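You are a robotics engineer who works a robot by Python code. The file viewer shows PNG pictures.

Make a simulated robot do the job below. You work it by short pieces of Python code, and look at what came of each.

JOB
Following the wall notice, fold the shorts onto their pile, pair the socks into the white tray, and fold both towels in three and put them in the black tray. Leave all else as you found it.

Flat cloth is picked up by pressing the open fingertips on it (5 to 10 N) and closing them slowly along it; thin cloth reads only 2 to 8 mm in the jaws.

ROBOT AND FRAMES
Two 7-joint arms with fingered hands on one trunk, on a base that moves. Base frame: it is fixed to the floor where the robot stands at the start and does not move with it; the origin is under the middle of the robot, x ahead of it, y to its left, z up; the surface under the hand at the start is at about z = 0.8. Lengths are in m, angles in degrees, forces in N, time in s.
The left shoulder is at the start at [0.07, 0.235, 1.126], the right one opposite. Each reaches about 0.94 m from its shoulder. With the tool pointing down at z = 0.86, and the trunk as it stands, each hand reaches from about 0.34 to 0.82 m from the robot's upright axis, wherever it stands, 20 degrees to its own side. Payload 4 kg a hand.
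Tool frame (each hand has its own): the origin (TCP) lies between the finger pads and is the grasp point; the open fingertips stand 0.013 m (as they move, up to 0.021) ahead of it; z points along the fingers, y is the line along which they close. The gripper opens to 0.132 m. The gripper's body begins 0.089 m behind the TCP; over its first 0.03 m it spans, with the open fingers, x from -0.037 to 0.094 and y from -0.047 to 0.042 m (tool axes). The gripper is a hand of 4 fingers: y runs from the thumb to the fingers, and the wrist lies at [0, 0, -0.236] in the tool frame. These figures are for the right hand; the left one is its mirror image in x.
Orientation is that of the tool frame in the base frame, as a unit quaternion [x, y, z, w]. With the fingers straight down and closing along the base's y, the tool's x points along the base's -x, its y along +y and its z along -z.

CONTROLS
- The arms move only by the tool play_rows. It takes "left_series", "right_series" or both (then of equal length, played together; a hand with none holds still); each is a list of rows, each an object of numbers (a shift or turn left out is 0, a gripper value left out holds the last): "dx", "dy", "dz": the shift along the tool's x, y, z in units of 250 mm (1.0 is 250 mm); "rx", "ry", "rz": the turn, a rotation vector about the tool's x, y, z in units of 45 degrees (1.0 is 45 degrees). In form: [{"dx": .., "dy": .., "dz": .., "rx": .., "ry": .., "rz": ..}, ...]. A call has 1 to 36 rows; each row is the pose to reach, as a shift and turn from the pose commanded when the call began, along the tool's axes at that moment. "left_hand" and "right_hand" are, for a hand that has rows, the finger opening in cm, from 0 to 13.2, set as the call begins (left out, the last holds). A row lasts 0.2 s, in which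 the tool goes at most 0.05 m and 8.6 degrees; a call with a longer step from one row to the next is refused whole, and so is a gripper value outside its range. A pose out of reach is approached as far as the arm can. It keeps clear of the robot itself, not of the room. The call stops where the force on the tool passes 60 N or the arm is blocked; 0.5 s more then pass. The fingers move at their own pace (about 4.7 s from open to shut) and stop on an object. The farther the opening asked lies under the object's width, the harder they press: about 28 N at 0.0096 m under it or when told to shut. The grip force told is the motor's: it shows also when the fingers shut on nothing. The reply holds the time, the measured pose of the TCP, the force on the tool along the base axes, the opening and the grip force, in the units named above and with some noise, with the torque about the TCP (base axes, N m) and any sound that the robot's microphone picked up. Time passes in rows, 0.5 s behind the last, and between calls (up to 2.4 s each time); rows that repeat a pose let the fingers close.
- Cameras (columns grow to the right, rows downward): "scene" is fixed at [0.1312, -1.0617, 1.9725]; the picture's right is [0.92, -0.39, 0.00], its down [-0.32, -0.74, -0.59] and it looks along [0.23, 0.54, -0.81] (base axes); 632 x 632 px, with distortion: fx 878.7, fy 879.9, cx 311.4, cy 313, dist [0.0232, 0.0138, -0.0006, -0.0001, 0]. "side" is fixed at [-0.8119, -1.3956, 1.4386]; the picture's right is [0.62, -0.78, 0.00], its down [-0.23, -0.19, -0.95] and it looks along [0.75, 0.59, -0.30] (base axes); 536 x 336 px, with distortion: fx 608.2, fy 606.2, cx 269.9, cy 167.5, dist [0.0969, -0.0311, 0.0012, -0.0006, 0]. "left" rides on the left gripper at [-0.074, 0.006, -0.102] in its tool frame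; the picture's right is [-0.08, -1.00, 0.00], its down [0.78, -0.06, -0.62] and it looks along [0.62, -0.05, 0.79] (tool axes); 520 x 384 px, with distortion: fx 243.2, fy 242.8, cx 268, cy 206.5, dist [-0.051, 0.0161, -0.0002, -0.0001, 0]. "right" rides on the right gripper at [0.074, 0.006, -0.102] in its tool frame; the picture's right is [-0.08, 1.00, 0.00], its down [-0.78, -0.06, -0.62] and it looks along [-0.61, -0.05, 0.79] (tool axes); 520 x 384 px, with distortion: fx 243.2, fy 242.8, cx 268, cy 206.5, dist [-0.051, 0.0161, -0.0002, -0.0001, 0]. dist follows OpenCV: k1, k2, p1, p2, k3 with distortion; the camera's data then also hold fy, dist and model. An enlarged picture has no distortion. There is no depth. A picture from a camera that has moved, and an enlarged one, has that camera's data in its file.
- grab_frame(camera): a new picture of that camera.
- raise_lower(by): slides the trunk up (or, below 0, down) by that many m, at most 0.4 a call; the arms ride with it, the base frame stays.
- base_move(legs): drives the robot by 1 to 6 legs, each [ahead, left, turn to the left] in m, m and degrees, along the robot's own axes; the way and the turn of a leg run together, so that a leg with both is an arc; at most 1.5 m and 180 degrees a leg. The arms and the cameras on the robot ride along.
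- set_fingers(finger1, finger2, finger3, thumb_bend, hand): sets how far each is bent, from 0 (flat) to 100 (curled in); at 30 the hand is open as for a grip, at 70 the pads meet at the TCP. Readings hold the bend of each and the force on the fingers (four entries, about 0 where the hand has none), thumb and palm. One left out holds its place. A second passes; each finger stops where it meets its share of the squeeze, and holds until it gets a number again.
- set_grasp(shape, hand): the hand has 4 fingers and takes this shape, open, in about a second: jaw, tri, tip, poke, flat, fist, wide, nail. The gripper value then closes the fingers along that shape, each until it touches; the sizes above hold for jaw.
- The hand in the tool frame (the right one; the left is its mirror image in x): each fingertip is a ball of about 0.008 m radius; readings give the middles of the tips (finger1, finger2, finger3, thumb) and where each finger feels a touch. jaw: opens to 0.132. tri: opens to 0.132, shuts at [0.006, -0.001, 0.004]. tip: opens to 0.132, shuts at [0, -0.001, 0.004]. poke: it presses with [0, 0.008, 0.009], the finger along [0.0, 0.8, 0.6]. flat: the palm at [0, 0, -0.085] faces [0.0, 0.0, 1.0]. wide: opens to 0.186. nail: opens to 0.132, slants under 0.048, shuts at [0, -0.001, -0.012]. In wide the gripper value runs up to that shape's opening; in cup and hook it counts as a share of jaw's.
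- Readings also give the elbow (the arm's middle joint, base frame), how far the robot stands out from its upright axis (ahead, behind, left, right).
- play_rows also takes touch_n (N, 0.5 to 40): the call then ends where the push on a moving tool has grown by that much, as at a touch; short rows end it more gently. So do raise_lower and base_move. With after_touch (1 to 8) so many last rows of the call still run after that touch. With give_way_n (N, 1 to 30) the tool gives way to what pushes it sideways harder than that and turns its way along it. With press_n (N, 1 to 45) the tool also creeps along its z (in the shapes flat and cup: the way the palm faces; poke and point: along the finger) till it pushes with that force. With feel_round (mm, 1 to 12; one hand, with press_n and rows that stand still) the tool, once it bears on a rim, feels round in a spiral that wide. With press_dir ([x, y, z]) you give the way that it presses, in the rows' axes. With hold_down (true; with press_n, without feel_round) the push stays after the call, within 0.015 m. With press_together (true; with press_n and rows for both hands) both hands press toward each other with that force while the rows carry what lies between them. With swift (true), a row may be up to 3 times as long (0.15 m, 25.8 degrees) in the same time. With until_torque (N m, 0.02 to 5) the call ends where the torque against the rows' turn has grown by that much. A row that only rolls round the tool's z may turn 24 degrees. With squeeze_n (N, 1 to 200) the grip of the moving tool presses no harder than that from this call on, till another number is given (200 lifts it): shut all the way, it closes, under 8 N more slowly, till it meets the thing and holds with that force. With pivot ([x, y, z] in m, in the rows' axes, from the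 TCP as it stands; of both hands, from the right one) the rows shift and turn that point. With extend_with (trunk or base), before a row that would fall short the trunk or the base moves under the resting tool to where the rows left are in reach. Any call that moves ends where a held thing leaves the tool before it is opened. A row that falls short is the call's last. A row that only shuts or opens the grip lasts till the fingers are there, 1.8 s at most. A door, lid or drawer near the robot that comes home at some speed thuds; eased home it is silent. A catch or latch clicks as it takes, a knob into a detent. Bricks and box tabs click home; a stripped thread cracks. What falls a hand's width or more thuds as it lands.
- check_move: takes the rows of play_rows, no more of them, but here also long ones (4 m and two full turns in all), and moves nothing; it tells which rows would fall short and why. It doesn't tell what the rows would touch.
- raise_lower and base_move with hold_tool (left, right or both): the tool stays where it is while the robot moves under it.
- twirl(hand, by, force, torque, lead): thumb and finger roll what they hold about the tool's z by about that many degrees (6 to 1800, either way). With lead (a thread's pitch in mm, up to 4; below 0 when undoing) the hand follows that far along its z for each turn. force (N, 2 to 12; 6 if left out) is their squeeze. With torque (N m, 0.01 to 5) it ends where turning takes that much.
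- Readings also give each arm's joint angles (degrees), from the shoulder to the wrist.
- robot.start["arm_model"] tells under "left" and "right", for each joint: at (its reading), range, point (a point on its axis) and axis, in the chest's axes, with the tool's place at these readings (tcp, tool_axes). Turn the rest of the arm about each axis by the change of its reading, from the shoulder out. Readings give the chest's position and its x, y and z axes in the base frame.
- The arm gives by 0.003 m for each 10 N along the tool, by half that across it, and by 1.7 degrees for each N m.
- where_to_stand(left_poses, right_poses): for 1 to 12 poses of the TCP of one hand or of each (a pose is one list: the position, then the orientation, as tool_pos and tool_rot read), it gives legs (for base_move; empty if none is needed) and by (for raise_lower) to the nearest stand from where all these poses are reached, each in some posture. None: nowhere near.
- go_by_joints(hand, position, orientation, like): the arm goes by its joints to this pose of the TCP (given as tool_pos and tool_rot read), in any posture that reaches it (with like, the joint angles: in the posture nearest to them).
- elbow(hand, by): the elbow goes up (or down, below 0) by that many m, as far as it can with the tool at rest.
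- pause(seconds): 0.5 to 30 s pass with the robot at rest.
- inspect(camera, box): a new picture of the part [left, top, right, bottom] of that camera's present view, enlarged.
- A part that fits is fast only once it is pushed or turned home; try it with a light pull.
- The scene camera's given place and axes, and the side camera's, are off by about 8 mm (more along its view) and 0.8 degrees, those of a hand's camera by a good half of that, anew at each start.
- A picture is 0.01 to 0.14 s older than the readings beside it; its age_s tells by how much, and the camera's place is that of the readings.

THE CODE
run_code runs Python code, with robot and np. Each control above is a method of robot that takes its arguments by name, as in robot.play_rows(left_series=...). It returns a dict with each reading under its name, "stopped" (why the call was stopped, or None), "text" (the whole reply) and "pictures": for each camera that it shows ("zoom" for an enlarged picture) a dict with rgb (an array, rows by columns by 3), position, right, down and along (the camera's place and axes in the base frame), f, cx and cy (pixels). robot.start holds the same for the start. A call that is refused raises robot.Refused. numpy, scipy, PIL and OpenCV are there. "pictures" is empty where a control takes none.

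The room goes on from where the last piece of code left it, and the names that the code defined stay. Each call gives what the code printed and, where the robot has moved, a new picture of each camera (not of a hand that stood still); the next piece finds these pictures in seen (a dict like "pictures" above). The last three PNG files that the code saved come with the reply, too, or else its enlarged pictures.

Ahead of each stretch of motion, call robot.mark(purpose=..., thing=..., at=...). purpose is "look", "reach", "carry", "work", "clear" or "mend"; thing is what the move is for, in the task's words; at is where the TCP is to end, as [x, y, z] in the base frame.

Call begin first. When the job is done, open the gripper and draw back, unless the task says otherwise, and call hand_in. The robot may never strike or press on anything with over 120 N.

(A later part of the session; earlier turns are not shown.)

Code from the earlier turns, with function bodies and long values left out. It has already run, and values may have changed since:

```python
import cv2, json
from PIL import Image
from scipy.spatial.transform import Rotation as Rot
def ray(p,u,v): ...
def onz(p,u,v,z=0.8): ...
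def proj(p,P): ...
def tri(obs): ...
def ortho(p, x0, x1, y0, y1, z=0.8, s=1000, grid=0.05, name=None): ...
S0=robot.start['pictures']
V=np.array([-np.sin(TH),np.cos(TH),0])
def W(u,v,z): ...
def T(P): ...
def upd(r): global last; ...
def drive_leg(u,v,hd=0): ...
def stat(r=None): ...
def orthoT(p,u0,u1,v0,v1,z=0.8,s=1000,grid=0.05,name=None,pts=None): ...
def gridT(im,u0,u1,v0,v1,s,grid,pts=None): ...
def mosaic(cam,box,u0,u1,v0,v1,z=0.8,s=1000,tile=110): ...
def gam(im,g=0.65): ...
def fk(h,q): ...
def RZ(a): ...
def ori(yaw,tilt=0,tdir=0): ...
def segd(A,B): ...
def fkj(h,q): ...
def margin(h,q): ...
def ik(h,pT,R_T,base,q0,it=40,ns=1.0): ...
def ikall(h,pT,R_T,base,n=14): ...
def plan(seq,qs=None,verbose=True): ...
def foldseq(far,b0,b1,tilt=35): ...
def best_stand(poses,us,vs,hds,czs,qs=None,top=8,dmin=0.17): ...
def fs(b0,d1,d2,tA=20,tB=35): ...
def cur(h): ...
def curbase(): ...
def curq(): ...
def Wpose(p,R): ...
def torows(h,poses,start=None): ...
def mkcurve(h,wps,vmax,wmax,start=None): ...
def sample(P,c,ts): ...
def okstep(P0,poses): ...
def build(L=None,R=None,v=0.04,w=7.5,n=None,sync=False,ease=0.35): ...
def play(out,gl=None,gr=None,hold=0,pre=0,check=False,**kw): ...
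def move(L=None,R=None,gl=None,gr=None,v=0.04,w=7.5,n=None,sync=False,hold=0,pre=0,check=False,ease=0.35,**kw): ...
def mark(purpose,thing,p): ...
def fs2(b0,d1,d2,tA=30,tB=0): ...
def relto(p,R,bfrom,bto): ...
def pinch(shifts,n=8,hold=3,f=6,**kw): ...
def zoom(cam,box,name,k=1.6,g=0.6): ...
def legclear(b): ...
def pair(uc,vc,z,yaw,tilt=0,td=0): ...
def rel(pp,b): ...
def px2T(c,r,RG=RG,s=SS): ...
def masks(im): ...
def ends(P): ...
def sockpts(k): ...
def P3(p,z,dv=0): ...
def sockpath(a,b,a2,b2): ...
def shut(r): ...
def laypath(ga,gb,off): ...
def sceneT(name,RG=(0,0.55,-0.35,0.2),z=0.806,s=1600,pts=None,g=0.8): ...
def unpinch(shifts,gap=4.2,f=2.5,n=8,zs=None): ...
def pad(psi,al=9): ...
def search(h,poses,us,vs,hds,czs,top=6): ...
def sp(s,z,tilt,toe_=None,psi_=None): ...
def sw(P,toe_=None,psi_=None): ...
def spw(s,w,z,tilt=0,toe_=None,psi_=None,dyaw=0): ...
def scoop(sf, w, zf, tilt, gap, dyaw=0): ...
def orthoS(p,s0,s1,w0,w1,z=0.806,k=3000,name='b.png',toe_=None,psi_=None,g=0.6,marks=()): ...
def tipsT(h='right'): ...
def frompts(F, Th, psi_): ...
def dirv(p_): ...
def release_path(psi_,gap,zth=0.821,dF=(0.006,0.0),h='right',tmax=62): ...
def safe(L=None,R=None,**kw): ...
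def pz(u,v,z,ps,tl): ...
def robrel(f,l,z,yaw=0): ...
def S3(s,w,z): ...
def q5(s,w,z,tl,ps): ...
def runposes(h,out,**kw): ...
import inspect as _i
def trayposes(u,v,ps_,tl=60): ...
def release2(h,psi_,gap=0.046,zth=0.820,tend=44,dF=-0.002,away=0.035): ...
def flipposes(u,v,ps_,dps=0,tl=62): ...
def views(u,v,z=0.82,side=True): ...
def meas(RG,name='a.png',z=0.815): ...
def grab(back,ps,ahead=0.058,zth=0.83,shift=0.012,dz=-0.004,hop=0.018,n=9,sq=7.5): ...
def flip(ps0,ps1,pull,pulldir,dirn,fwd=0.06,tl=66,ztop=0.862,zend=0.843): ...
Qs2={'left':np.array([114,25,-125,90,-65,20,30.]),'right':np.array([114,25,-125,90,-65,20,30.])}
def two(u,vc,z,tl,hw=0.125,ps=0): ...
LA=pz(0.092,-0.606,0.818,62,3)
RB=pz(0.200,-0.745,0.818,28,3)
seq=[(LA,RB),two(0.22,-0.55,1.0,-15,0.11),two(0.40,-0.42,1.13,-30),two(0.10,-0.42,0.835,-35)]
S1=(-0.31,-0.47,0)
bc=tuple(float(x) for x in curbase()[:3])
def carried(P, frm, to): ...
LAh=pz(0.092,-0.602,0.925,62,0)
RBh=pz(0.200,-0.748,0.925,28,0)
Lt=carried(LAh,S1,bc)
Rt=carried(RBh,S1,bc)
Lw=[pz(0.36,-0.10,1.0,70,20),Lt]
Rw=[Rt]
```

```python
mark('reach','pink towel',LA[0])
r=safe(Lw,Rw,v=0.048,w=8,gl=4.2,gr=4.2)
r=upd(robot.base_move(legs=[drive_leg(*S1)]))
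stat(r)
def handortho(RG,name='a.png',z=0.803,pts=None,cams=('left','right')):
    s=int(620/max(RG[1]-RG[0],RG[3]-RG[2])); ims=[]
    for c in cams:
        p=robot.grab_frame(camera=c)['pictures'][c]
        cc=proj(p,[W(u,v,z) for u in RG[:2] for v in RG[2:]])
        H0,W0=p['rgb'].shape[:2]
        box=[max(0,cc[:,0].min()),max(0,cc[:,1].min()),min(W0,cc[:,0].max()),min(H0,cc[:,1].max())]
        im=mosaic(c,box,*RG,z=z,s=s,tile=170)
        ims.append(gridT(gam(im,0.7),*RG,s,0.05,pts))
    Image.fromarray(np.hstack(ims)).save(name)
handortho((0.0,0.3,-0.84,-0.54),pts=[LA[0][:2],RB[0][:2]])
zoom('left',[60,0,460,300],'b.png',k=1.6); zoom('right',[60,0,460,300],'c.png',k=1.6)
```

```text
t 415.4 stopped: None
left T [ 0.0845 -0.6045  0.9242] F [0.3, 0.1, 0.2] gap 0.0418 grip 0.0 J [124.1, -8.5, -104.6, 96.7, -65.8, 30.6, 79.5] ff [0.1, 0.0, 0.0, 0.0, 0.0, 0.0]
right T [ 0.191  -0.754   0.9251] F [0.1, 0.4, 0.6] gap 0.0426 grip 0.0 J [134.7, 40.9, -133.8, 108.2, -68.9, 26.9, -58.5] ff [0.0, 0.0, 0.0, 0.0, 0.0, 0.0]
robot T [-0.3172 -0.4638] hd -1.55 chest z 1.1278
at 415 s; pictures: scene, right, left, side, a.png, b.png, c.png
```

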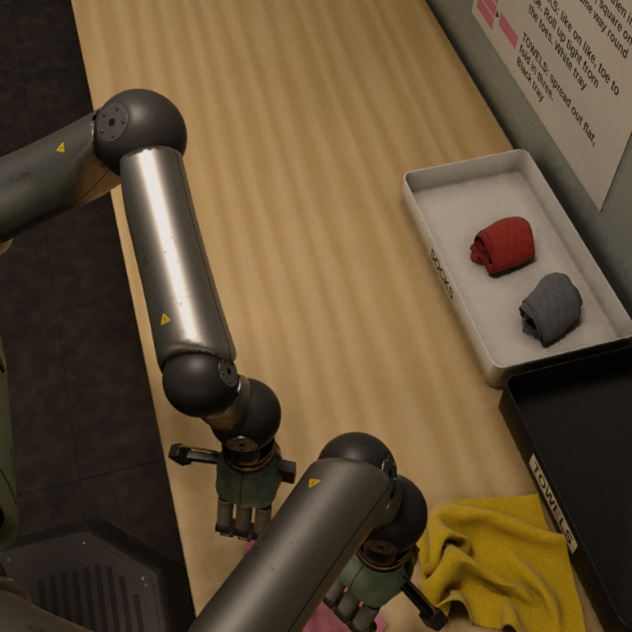

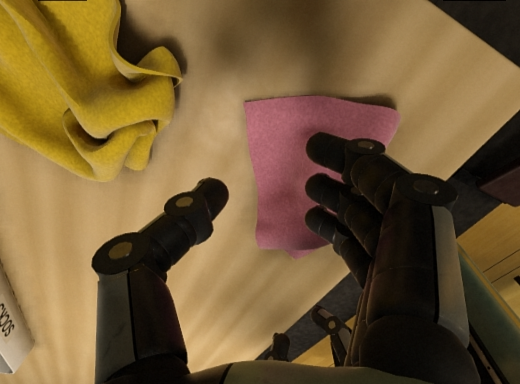

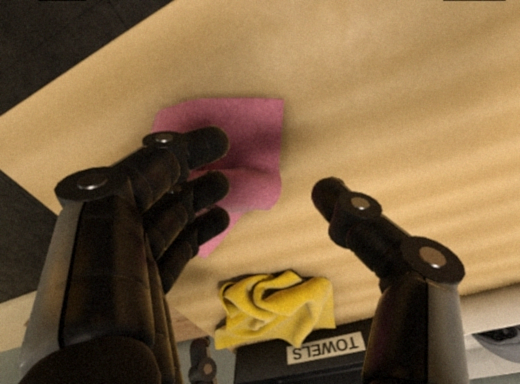

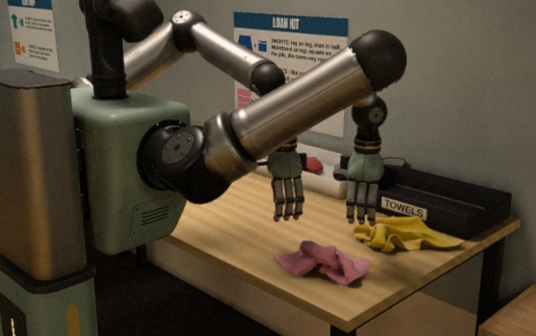

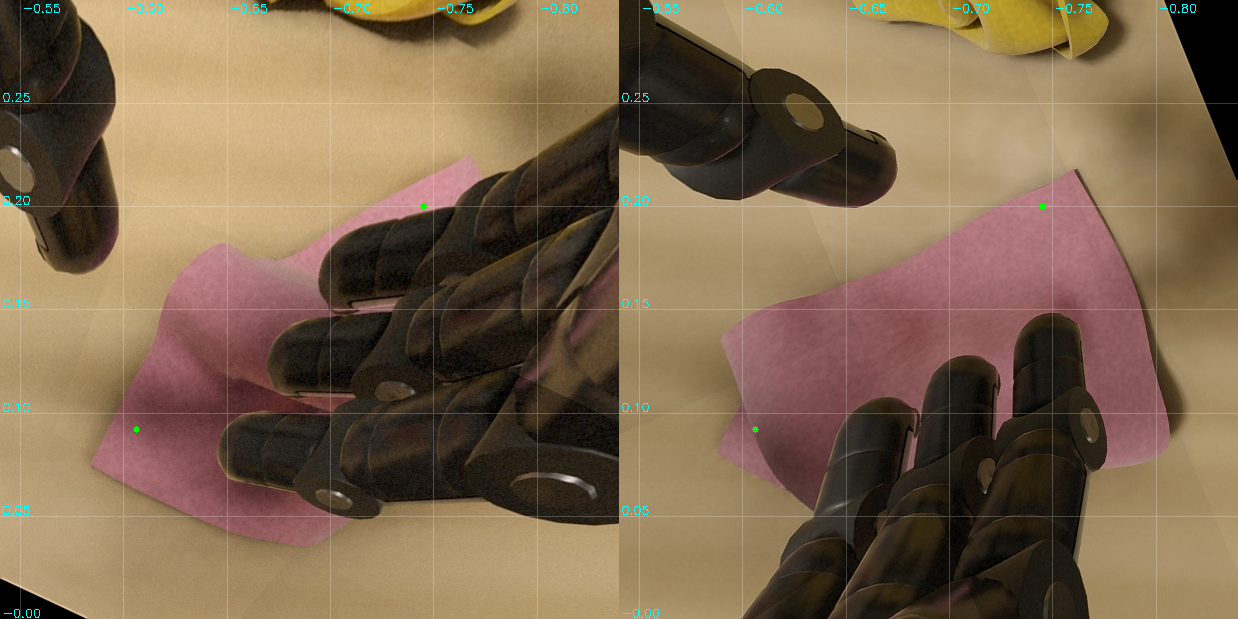

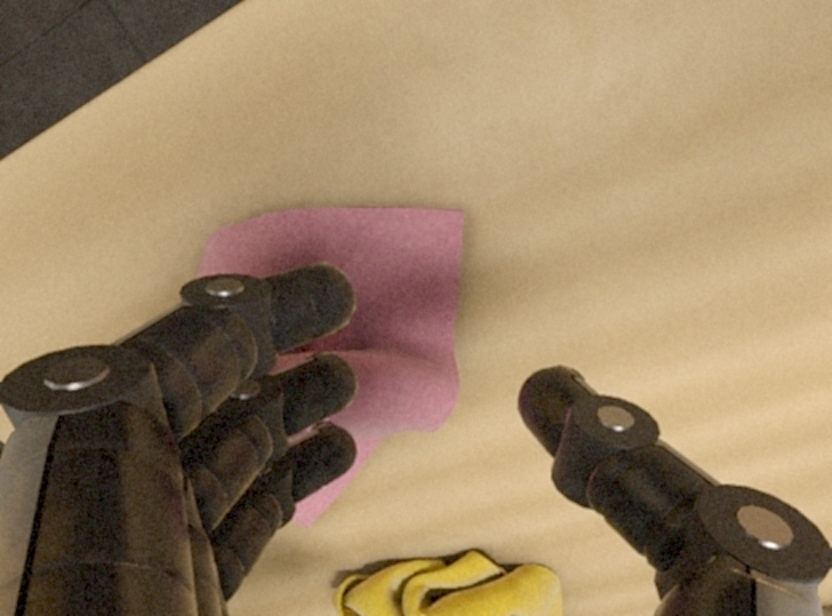

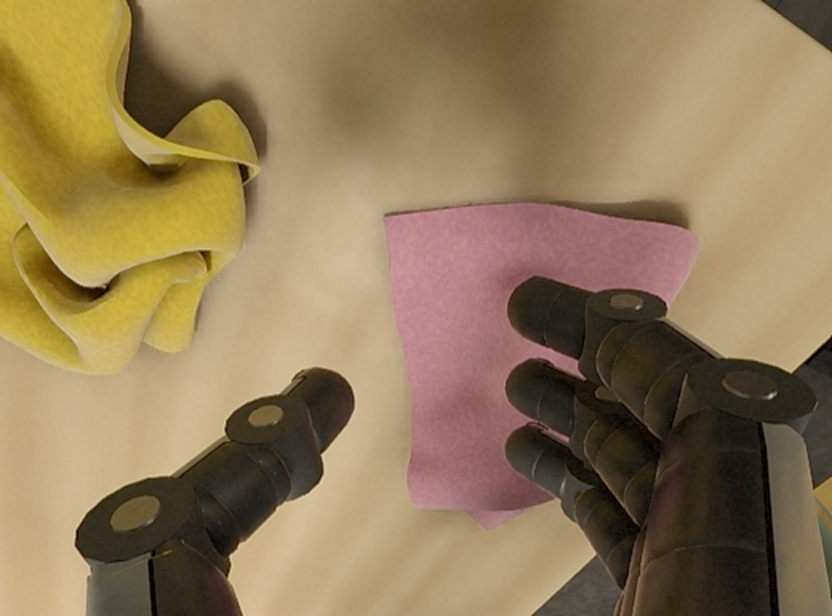

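```python
eA=np.array([0.075,-0.584])+0.019*dirv(-28)[:2]; eB=np.array([0.218,-0.761])+0.022*dirv(118)[:2]
LA=pz(*(eA+0.0165*dirv(242)[:2]),0.8205,62,3); RB=pz(*(eB+0.0165*dirv(208)[:2]),0.8205,28,3)
mark('reach','pink towel',LA[0])
r=safe([(LA[0]+[0,0,0.04]+0.008*dirv(62),LA[1]),LA],[(RB[0]+[0,0,0.04],RB[1]),RB],v=0.03,gl=3.6,gr=3.6)
out={h:[cur(h)]*4 for h in('left','right')}
r=play(out,press_n=5)
stat(r)
zoom('left',[120,40,420,270],'p1.png',k=1.0); zoom('right',[120,40,420,270],'p2.png',k=1.0)
r=pinch({'left':[0,0,0],'right':[0,0,0]},n=7,hold=2,f=5,squeeze_n=7)
stat(r); print(shut(r))
zoom('left',[120,40,420,270],'q1.png',k=1.0); zoom('right',[120,40,420,270],'q2.png',k=1.0)
def tile(names,cols,name):
    ims=[np.array(Image.open(n)) for n in names]
    Image.fromarray(np.vstack([np.hstack(ims[i:i+cols]) for i in range(0,len(ims),cols)])).save(name)
tile(['p1.png','p2.png','q1.png','q2.png'],2,'a.png')
import os
for n in ['p1.png','p2.png','q1.png','q2.png']: os.remove(n)
```

```text
t 418.6 stopped: None
left T [ 0.0853 -0.6079  0.8164] F [1.3, 0.2, 7.8] gap 0.0376 grip 0.0 J [111.6, -9.6, -111.6, 96.7, -59.4, 18.5, 81.0] ff [0.0, 0.1, 0.0, 0.0, 5.0, 0.0]
right T [ 0.1931 -0.75    0.8151] F [0.7, -0.1, 5.4] gap 0.0364 grip 0.1 J [117.0, 40.5, -129.6, 104.5, -66.9, 15.7, -59.8] ff [0.0, 0.1, 0.0, 0.0, 4.2, 0.0]
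robot T [-0.3172 -0.4638] hd -1.65 chest z 1.1283
t 422.6 stopped: None
left T [ 0.0858 -0.6076  0.8176] F [0.3, 1.1, 5.0] gap 0.0 grip 6.7 J [111.6, -9.5, -111.5, 96.6, -59.5, 18.8, 80.7] ff [0.0, 0.0, 0.1, 0.1, 0.0, 0.0]
right T [ 0.1929 -0.7501  0.8159] F [-0.5, 0.4, 5.2] gap 0.0 grip 6.7 J [117.1, 40.3, -129.6, 104.2, -67.1, 16.1, -60.0] ff [0.0, 0.1, 0.1, 0.0, 0.2, 0.0]
robot T [-0.3172 -0.4638] hd -1.65 chest z 1.1281
{'left': 0.0196, 'right': 0.0192}
at 423 s; pictures: scene, right, left, side, a.png
```

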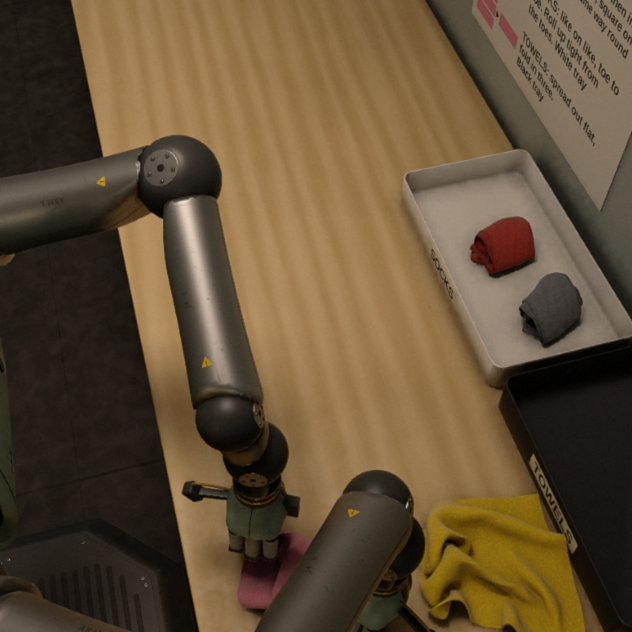

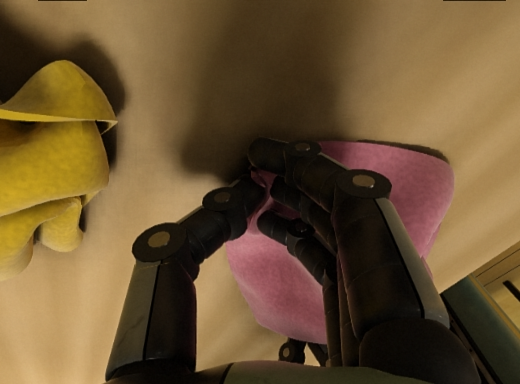

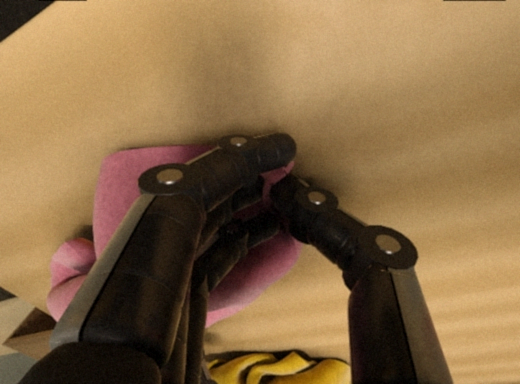

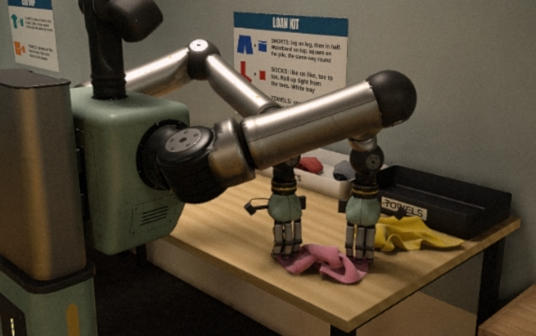

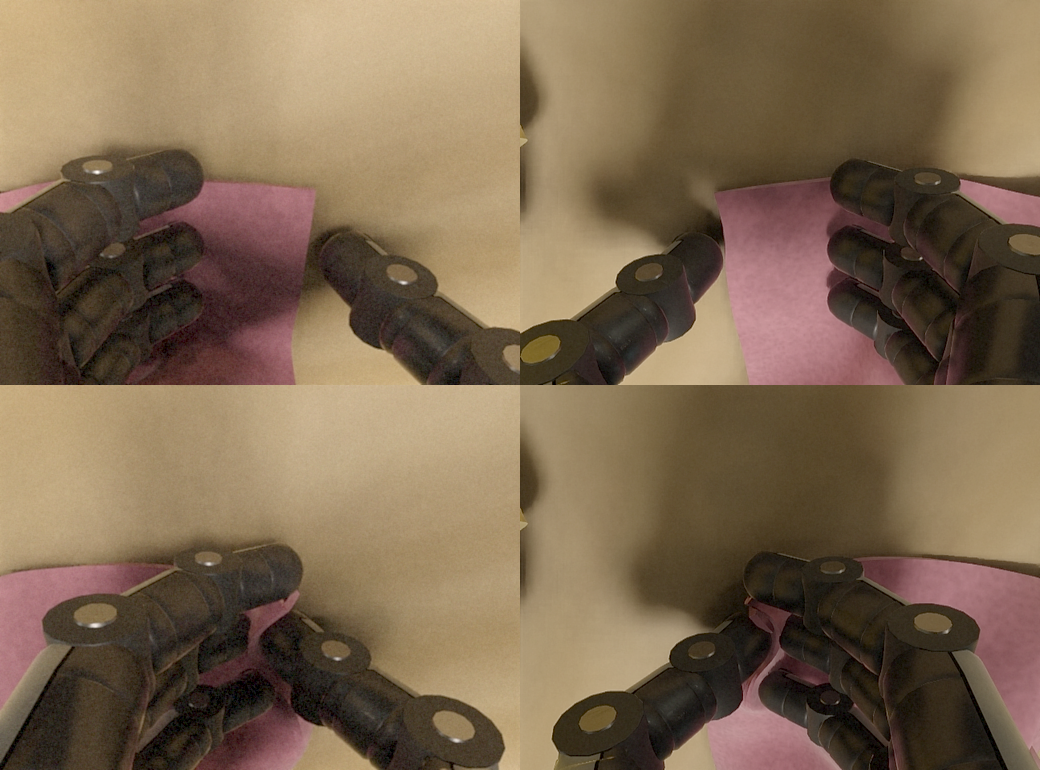

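```python
pl,Rl=cur('left'); pr,Rr=cur('right')
mark('carry','pink towel',np.array([0.2,-0.47,1.14]))
r=safe([pz(pl[0]+0.002,pl[1]+0.004,0.85,60,0),pz(pl[0]+0.015,pl[1]+0.03,0.91,48,-4)],[pz(pr[0],pr[1],0.85,27,0),pz(pr[0]-0.003,pr[1]+0.018,0.91,22,-4)],v=0.025,sync=True)
print(shut(r))
if min(shut(r).values())>0.0165:
    r=safe([pz(0.15,-0.48,0.99,22,-12),pz(0.19,-0.40,1.03,0,-18)],[pz(0.19,-0.66,0.99,10,-12),pz(0.19,-0.595,1.03,0,-18)],v=0.035,sync=True)
    r=upd(robot.raise_lower(by=0.112))
stat(r); print(shut(r))
zoom('side',[200,40,400,280],'a.png',k=1.8)
zoom('left',[0,0,520,384],'b.png',k=1.5); zoom('right',[0,0,520,384],'c.png',k=1.5)
```

```text
{'left': 0.0187, 'right': 0.02}
t 429.0 stopped: None
left T [ 0.1903 -0.3992  1.1411] F [0.7, -0.3, 0.2] gap 0.0 grip 6.8 J [145.5, 20.1, -119.1, 116.6, -61.6, 24.4, 4.8] ff [0.0, 0.0, 0.0, 0.0, 0.1, 0.0]
right T [ 0.1897 -0.5944  1.1414] F [0.2, 0.1, 0.1] gap 0.0 grip 7.1 J [141.3, 28.4, -115.0, 118.0, -68.8, 21.6, -3.8] ff [0.1, 0.1, 0.0, 0.1, 0.0, 0.0]
robot T [-0.3172 -0.4638] hd -1.65 chest z 1.2395
{'left': 0.0193, 'right': 0.0178}
at 430 s; pictures: scene, right, left, side, a.png, b.png, c.png
```

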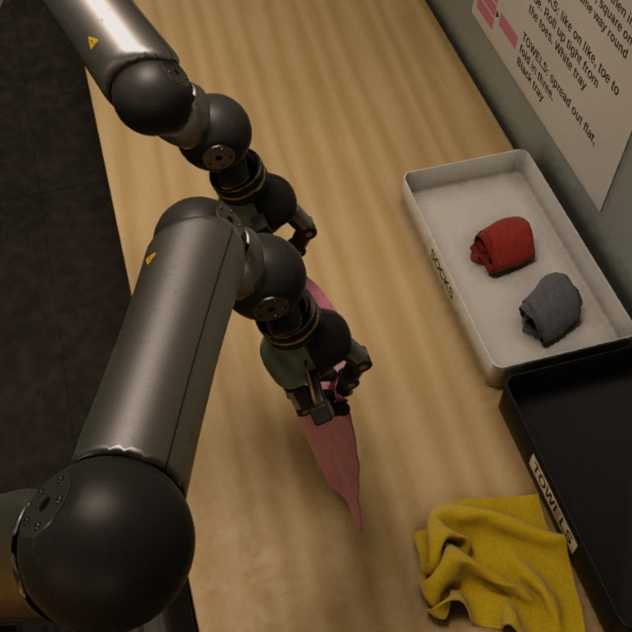

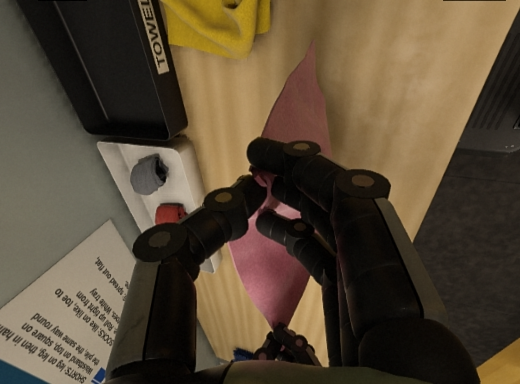

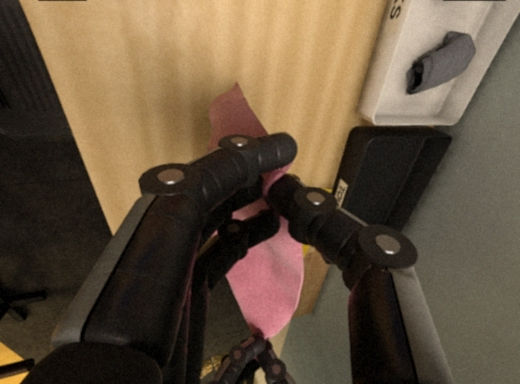

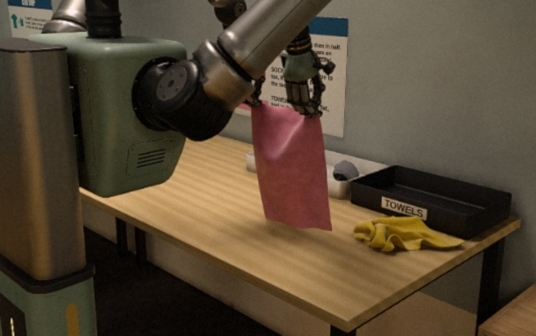

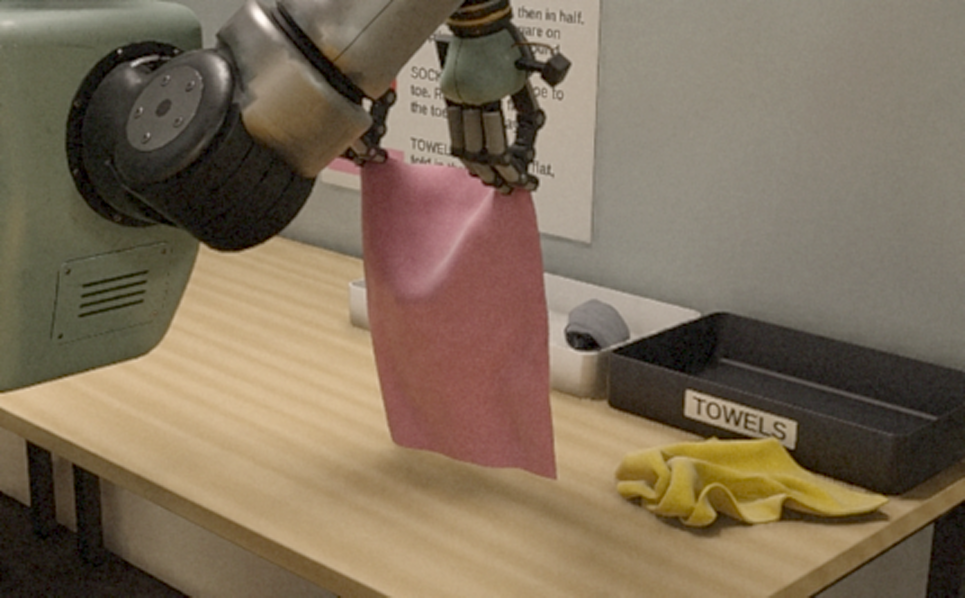

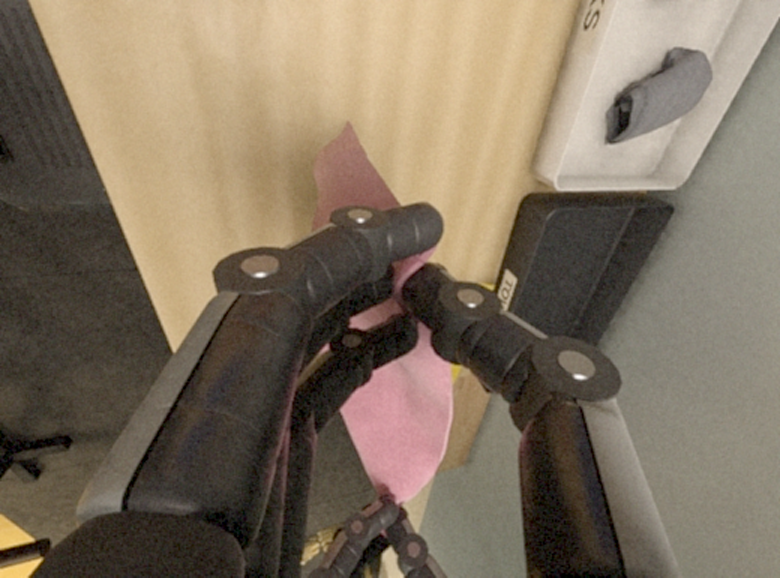

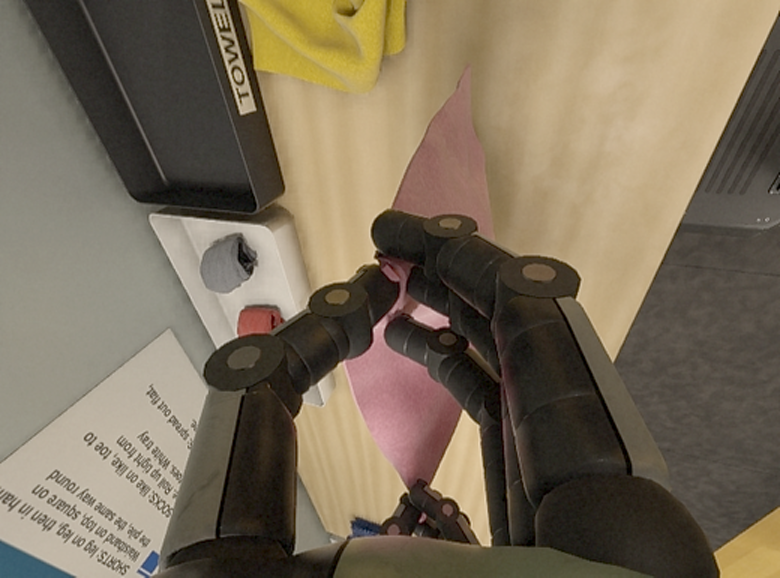

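```python
zs=robot.inspect(camera='side',box=[200,40,400,280])['pictures']['zoom']
pL=robot.grab_frame(camera='left')['pictures']['left']; pR=robot.grab_frame(camera='right')['pictures']['right']; pS=robot.grab_frame(camera='scene')['pictures']['scene']
X,e=tri([(zs,556/1.8,479/1.8),(pR,469/1.5,66/1.5),(pS,361,531)]); print(T(X),e)
X2,e=tri([(zs,393/1.8,442/1.8),(pL,348/1.5,122/1.5)]); print(T(X2),e, np.linalg.norm(X-X2))
```

```text
[ 0.21731146 -0.63501465  0.83240555] [0.009472574743814117, 0.003953943126633444, 0.005807723488911874]
[ 0.22767077 -0.40030695  0.80813815] [0.014243053024917223, 0.014243053024917032] 0.23618621267141424
at 430 s; pictures: 830_zoom.png
```

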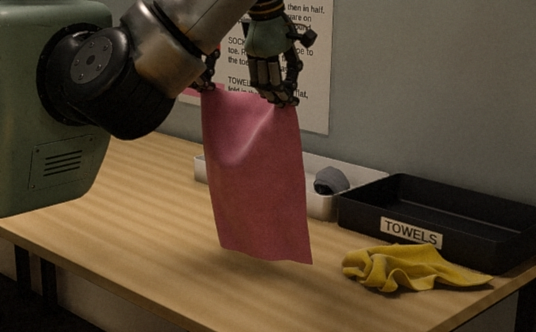

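```python
z3=robot.inspect(camera='side',box=[230,70,330,130])['pictures']['zoom']
def onwall(p,x,y,uw=0.77):
    o,r_=ray(p,x,y); oT=T(o); rT=T(o+r_)-oT; return oT+rT*(uw-oT[0])/rT[0]
k=536/900
P=[onwall(z3,x*k,(y-1114)*k) for x,y in [(67,1288),(187,1308),(189,1489),(69,1465)]]
print(np.round(P,3)); print(np.linalg.norm(P[0]-P[1]),np.linalg.norm(P[1]-P[2]))
def wallortho(p,v0,v1,z0,z1,s=2500,uw=0.77):
    Wd=int((v1-v0)*s);H=int((z1-z0)*s)
    vv,zz=np.meshgrid(v1-(np.arange(Wd)+.5)/s,z1-(np.arange(H)+.5)/s)
    Pw=np.array([W(uw,0,0)])+vv.reshape(-1,1)*V+zz.reshape(-1,1)*np.array([0,0,1.])
    uv=proj(p,Pw).astype(np.float32)
    return cv2.remap(np.ascontiguousarray(p['rgb']),uv[:,0].reshape(H,Wd),uv[:,1].reshape(H,Wd),cv2.INTER_CUBIC)
ims=[gam(wallortho(S0[c],-0.35,0.2,0.88,1.32,1500),0.7) for c in('side','scene')]
Image.fromarray(np.hstack(ims)).save('a.png')
```

```text
[[0.77  0.317 1.006]
 [0.77  0.239 1.007]
 [0.77  0.239 0.925]
 [0.77  0.318 0.925]]
0.07838463667719736 0.08121414238913241
at 430 s; pictures: a.png
```

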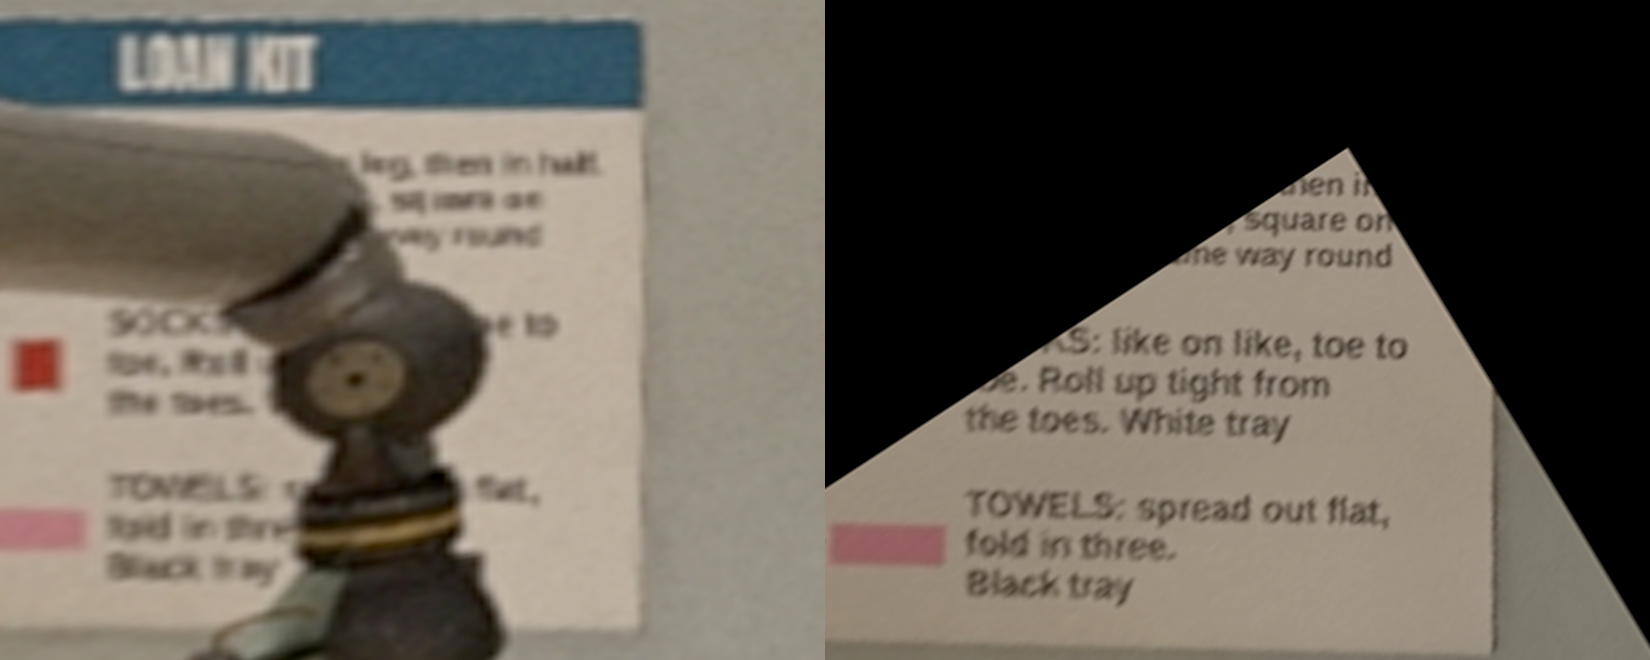

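```python
vc=-0.452; hw=0.1015
seq=[two(0.33,-0.465,1.145,-26,0.10),two(0.415,vc,1.135,-30,hw),two(0.40,vc,1.095,-30,hw),two(0.30,vc,1.0,-30,hw),two(0.18,vc,0.905,-32,hw),two(0.10,vc,0.848,-34,hw),two(0.075,vc,0.832,-35,hw)]
Lw=[x[0] for x in seq]; Rw=[x[1] for x in seq]
print(move(Lw,Rw,check=True,sync=True,v=0.035)[:200])
mark('work','pink towel',np.array([0.075,vc,0.832]))
r=safe(Lw[:2],Rw[:2],v=0.035,sync=True,hold=1)
r=safe(Lw[2:],Rw[2:],v=0.028,sync=True) if r else None
stat(r); print(shut(r))
sceneT('a.png',RG=(0.0,0.5,-0.7,-0.2),z=0.803,s=1600)
zoom('left',[60,0,520,340],'b.png',k=1.5); zoom('right',[0,0,460,340],'c.png',k=1.5)
```

```text
left hand would fall short: row 20 (row 20: the arm would meet the other arm; short by 0.006 m and 0.0 degrees; another posture of the arm reaches the last pose; with extend_with the robot looks for a
NOT RUN: left hand would fall short: row 17 (row 17: the arm would meet the other arm; short by 0.005 m and 0.0 degrees; another posture of the arm reaches the last pose; with extend_with the robot looks for a place from which the rows are in reach)
left 
t 432.8 stopped: None
left T [ 0.4145 -0.3522  1.1359] F [0.7, -0.6, 0.5] gap 0.0 grip 6.8 J [129.2, 16.3, -126.3, 80.8, -58.5, 13.5, -23.0] ff [0.1, 0.0, 0.1, 0.0, 0.0, 0.0]
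right T [ 0.4141 -0.5541  1.1358] F [0.2, 0.2, 0.2] gap 0.0 grip 6.7 J [126.9, 9.5, -123.7, 75.3, -59.1, 14.6, -23.3] ff [0.2, 0.0, 0.0, 0.0, 0.0, 0.1]
robot T [-0.3172 -0.4638] hd -1.65 chest z 1.2401
Traceback (most recent call last):
  File "code146", line 9, in <module>
    stat(r); print(shut(r))
                   ~~~~^^^
  File "code55", line 3, in shut
    return {h:round(float(np.hypot(*(np.array(r[h+'_fingertips'][1])-r[h+'_fingertips'][3])[1:])),4) for h in('left','right')}
                                              ~^^^^^^^^^^^^^^^^^
TypeError: 'NoneType' object is not subscriptable
at 433 s; pictures: scene, right, left, side
```

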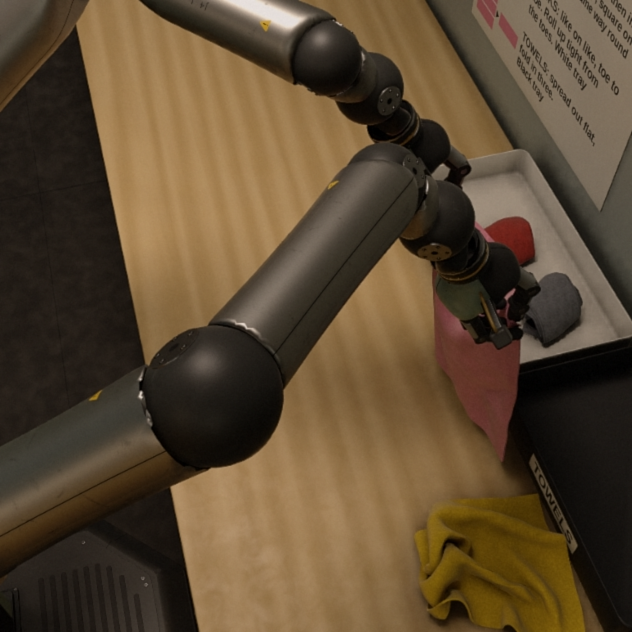

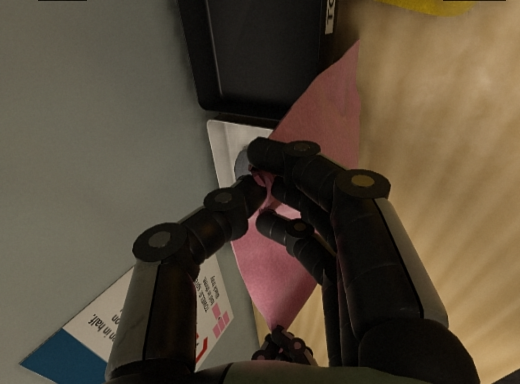

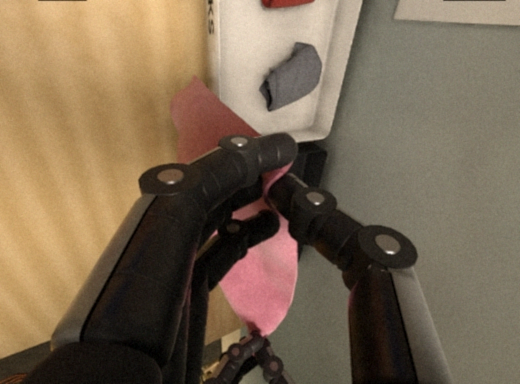

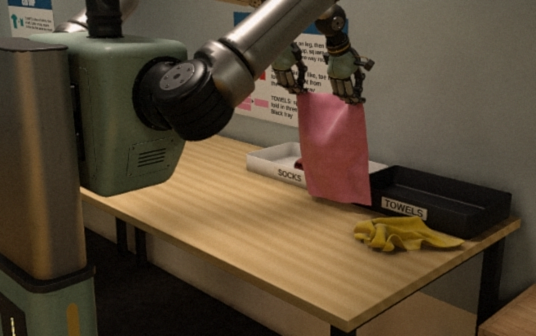

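```python
def two(u,vc,z,tl,hw=0.125,sp=0,lean=0):
    RX=lambda a: Rot.from_rotvec([np.radians(a),0,0]).as_matrix()
    L_=pz(u,vc+hw,z,-sp,tl); R_=pz(u,vc-hw,z,sp,tl)
    return (L_[0],RX(-lean)@L_[1]),(R_[0],RX(lean)@R_[1])
x=two(0.075,vc,0.832,-35,hw,7,4); print([ (P[0]-0.236*P[1][:,2]).round(3) for P in x])
seq=[two(0.40,vc,1.095,-30,hw),two(0.30,vc,1.0,-30,hw,2,1),two(0.18,vc,0.905,-32,hw,5,3),two(0.10,vc,0.848,-34,hw,7,4),two(0.075,vc,0.832,-35,hw,7,4)]
Lw=[x[0] for x in seq]; Rw=[x[1] for x in seq]
r=safe(Lw,Rw,v=0.028,sync=True)
if r:
    stat(r); print(shut(r))
    sceneT('a.png',RG=(0.0,0.5,-0.7,-0.2),z=0.803,s=1600)
    zoom('left',[60,0,520,340],'b.png',k=1.5); zoom('right',[0,0,460,340],'c.png',k=1.5)
```

```text
[array([-0.059, -0.321,  1.024]), array([-0.059, -0.583,  1.024])]
t 439.2 stopped: None
left T [ 0.0762 -0.3486  0.8311] F [1.1, -1.1, 0.9] gap 0.0 grip 7.4 J [91.8, 19.4, -132.0, 139.9, -73.1, -63.7, 27.6] ff [0.0, 0.0, 0.1, 0.0, 0.0, 0.0]
right T [ 0.0766 -0.5555  0.8311] F [0.5, 0.2, 0.5] gap 0.0 grip 7.3 J [93.9, 9.0, -131.6, 136.3, -73.0, -59.5, 32.4] ff [0.1, 0.0, 0.0, 0.0, 0.1, 0.0]
robot T [-0.3172 -0.4638] hd -1.65 chest z 1.2419
{'left': 0.0181, 'right': 0.0178}
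at 439 s; pictures: scene, right, left, side, a.png, b.png, c.png
```

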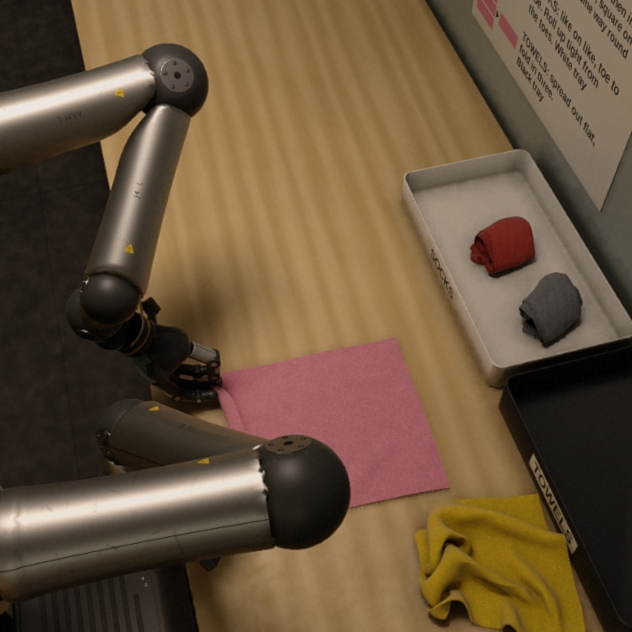

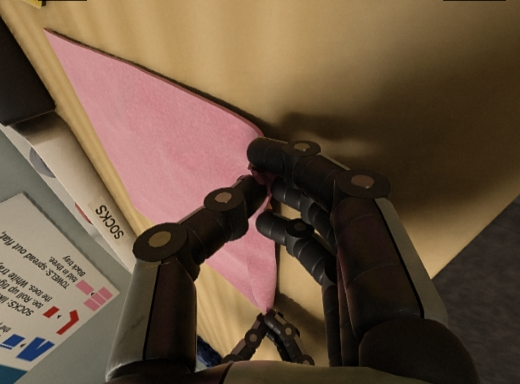

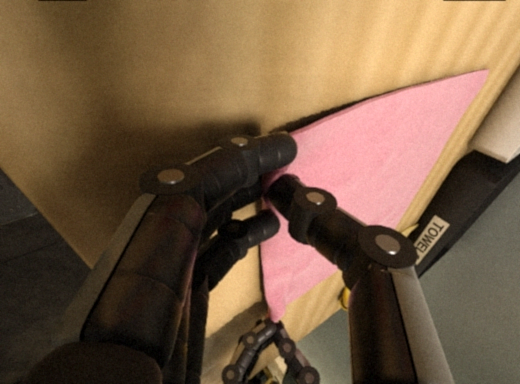

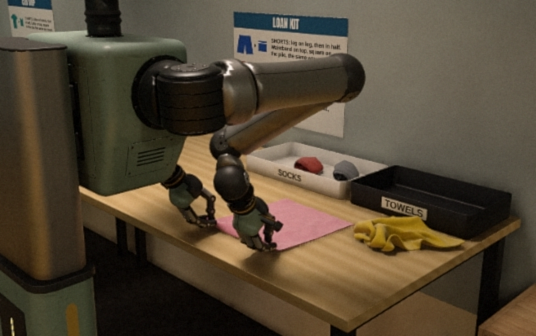

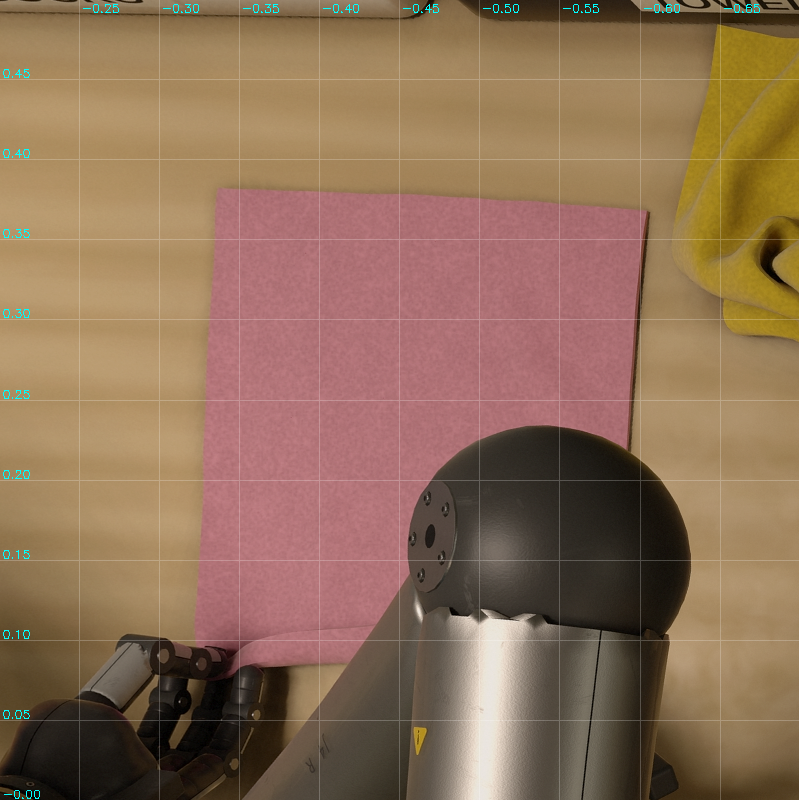

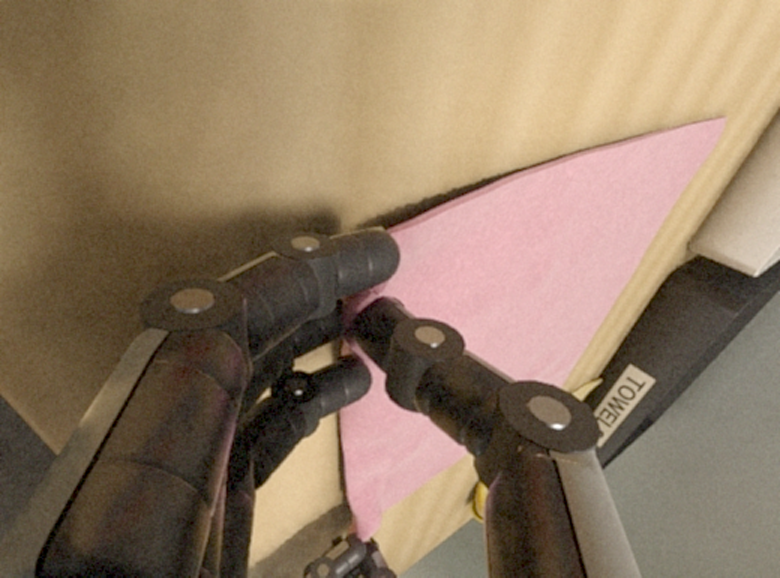

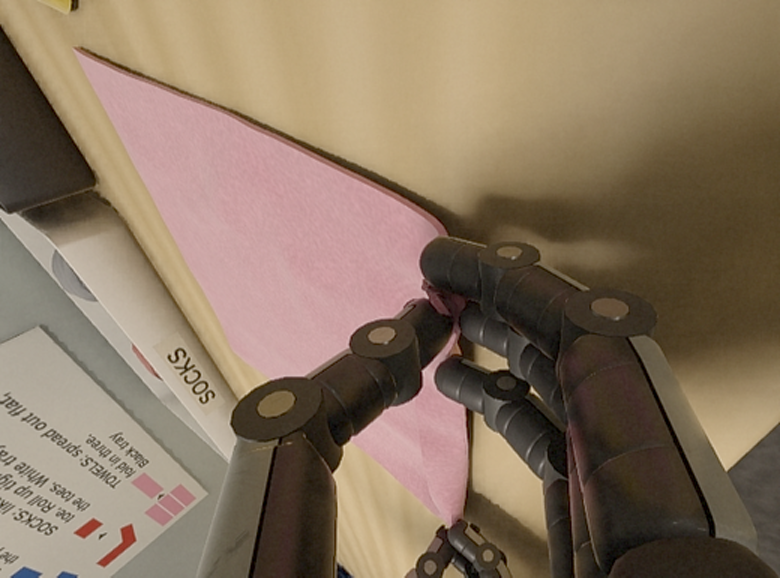

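```python
def rel2(du=-0.014,dz=0.003,tl=-28,gap=3.0,n=6,sp=7,lean=4,dv=0.003):
    pl=cur('left')[0]; pr=cur('right')[0]; out={'left':[],'right':[]}
    L_,R_=two(0,0,0,tl,0,sp,lean)
    for h,p,P,s in(('left',pl,L_,1),('right',pr,R_,-1)):
        R0=Rot.from_matrix(cur(h)[1]); dR=(R0.inv()*Rot.from_matrix(P[1])).as_rotvec()
        for i in range(n):
            k=min(1,(i+1)/(n-1)); out[h].append((p+k*np.array([du,s*dv,dz]),(R0*Rot.from_rotvec(dR*k)).as_matrix()))
    t=play(out,check=True)
    if not t.startswith('every'): print('NOT RUN',t[:300]); return None
    return play(out,gl=gap,gr=gap)
mark('clear','pink towel',np.array([0.06,vc,0.835]))
r=rel2(du=-0.010,dz=0.001,tl=-22,gap=3.0)
if r:
    stat(r); print(tipsT('left'),tipsT('right'))
    zoom('left',[120,60,460,340],'b.png',k=1.5); zoom('right',[80,60,420,340],'c.png',k=1.5)
    zoom('side',[180,180,340,280],'a.png',k=1.8)
```

```text
t 440.6 stopped: None
left T [ 0.0654 -0.345   0.8316] F [0.5, -0.3, 0.5] gap 0.0298 grip 0.0 J [94.3, 31.5, -124.5, 139.5, -63.3, -44.5, 6.8] ff [0.0, 0.0, 0.1, 0.1, 0.0, 0.0]
right T [ 0.0658 -0.5579  0.8318] F [0.1, 0.2, 0.3] gap 0.0298 grip 0.1 J [97.8, 20.4, -126.1, 135.9, -60.2, -40.9, 10.6] ff [0.0, 0.0, 0.1, 0.1, 0.0, 0.0]
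robot T [-0.3172 -0.4638] hd -1.65 chest z 1.2397
(array([ 0.04657237, -0.34421561,  0.81842451]), array([ 0.08919206, -0.34724558,  0.83679165])) (array([ 0.0473892 , -0.56003823,  0.81832912]), array([ 0.09058005, -0.55406681,  0.8372931 ]))
at 441 s; pictures: scene, right, left, side, b.png, c.png, a.png
```

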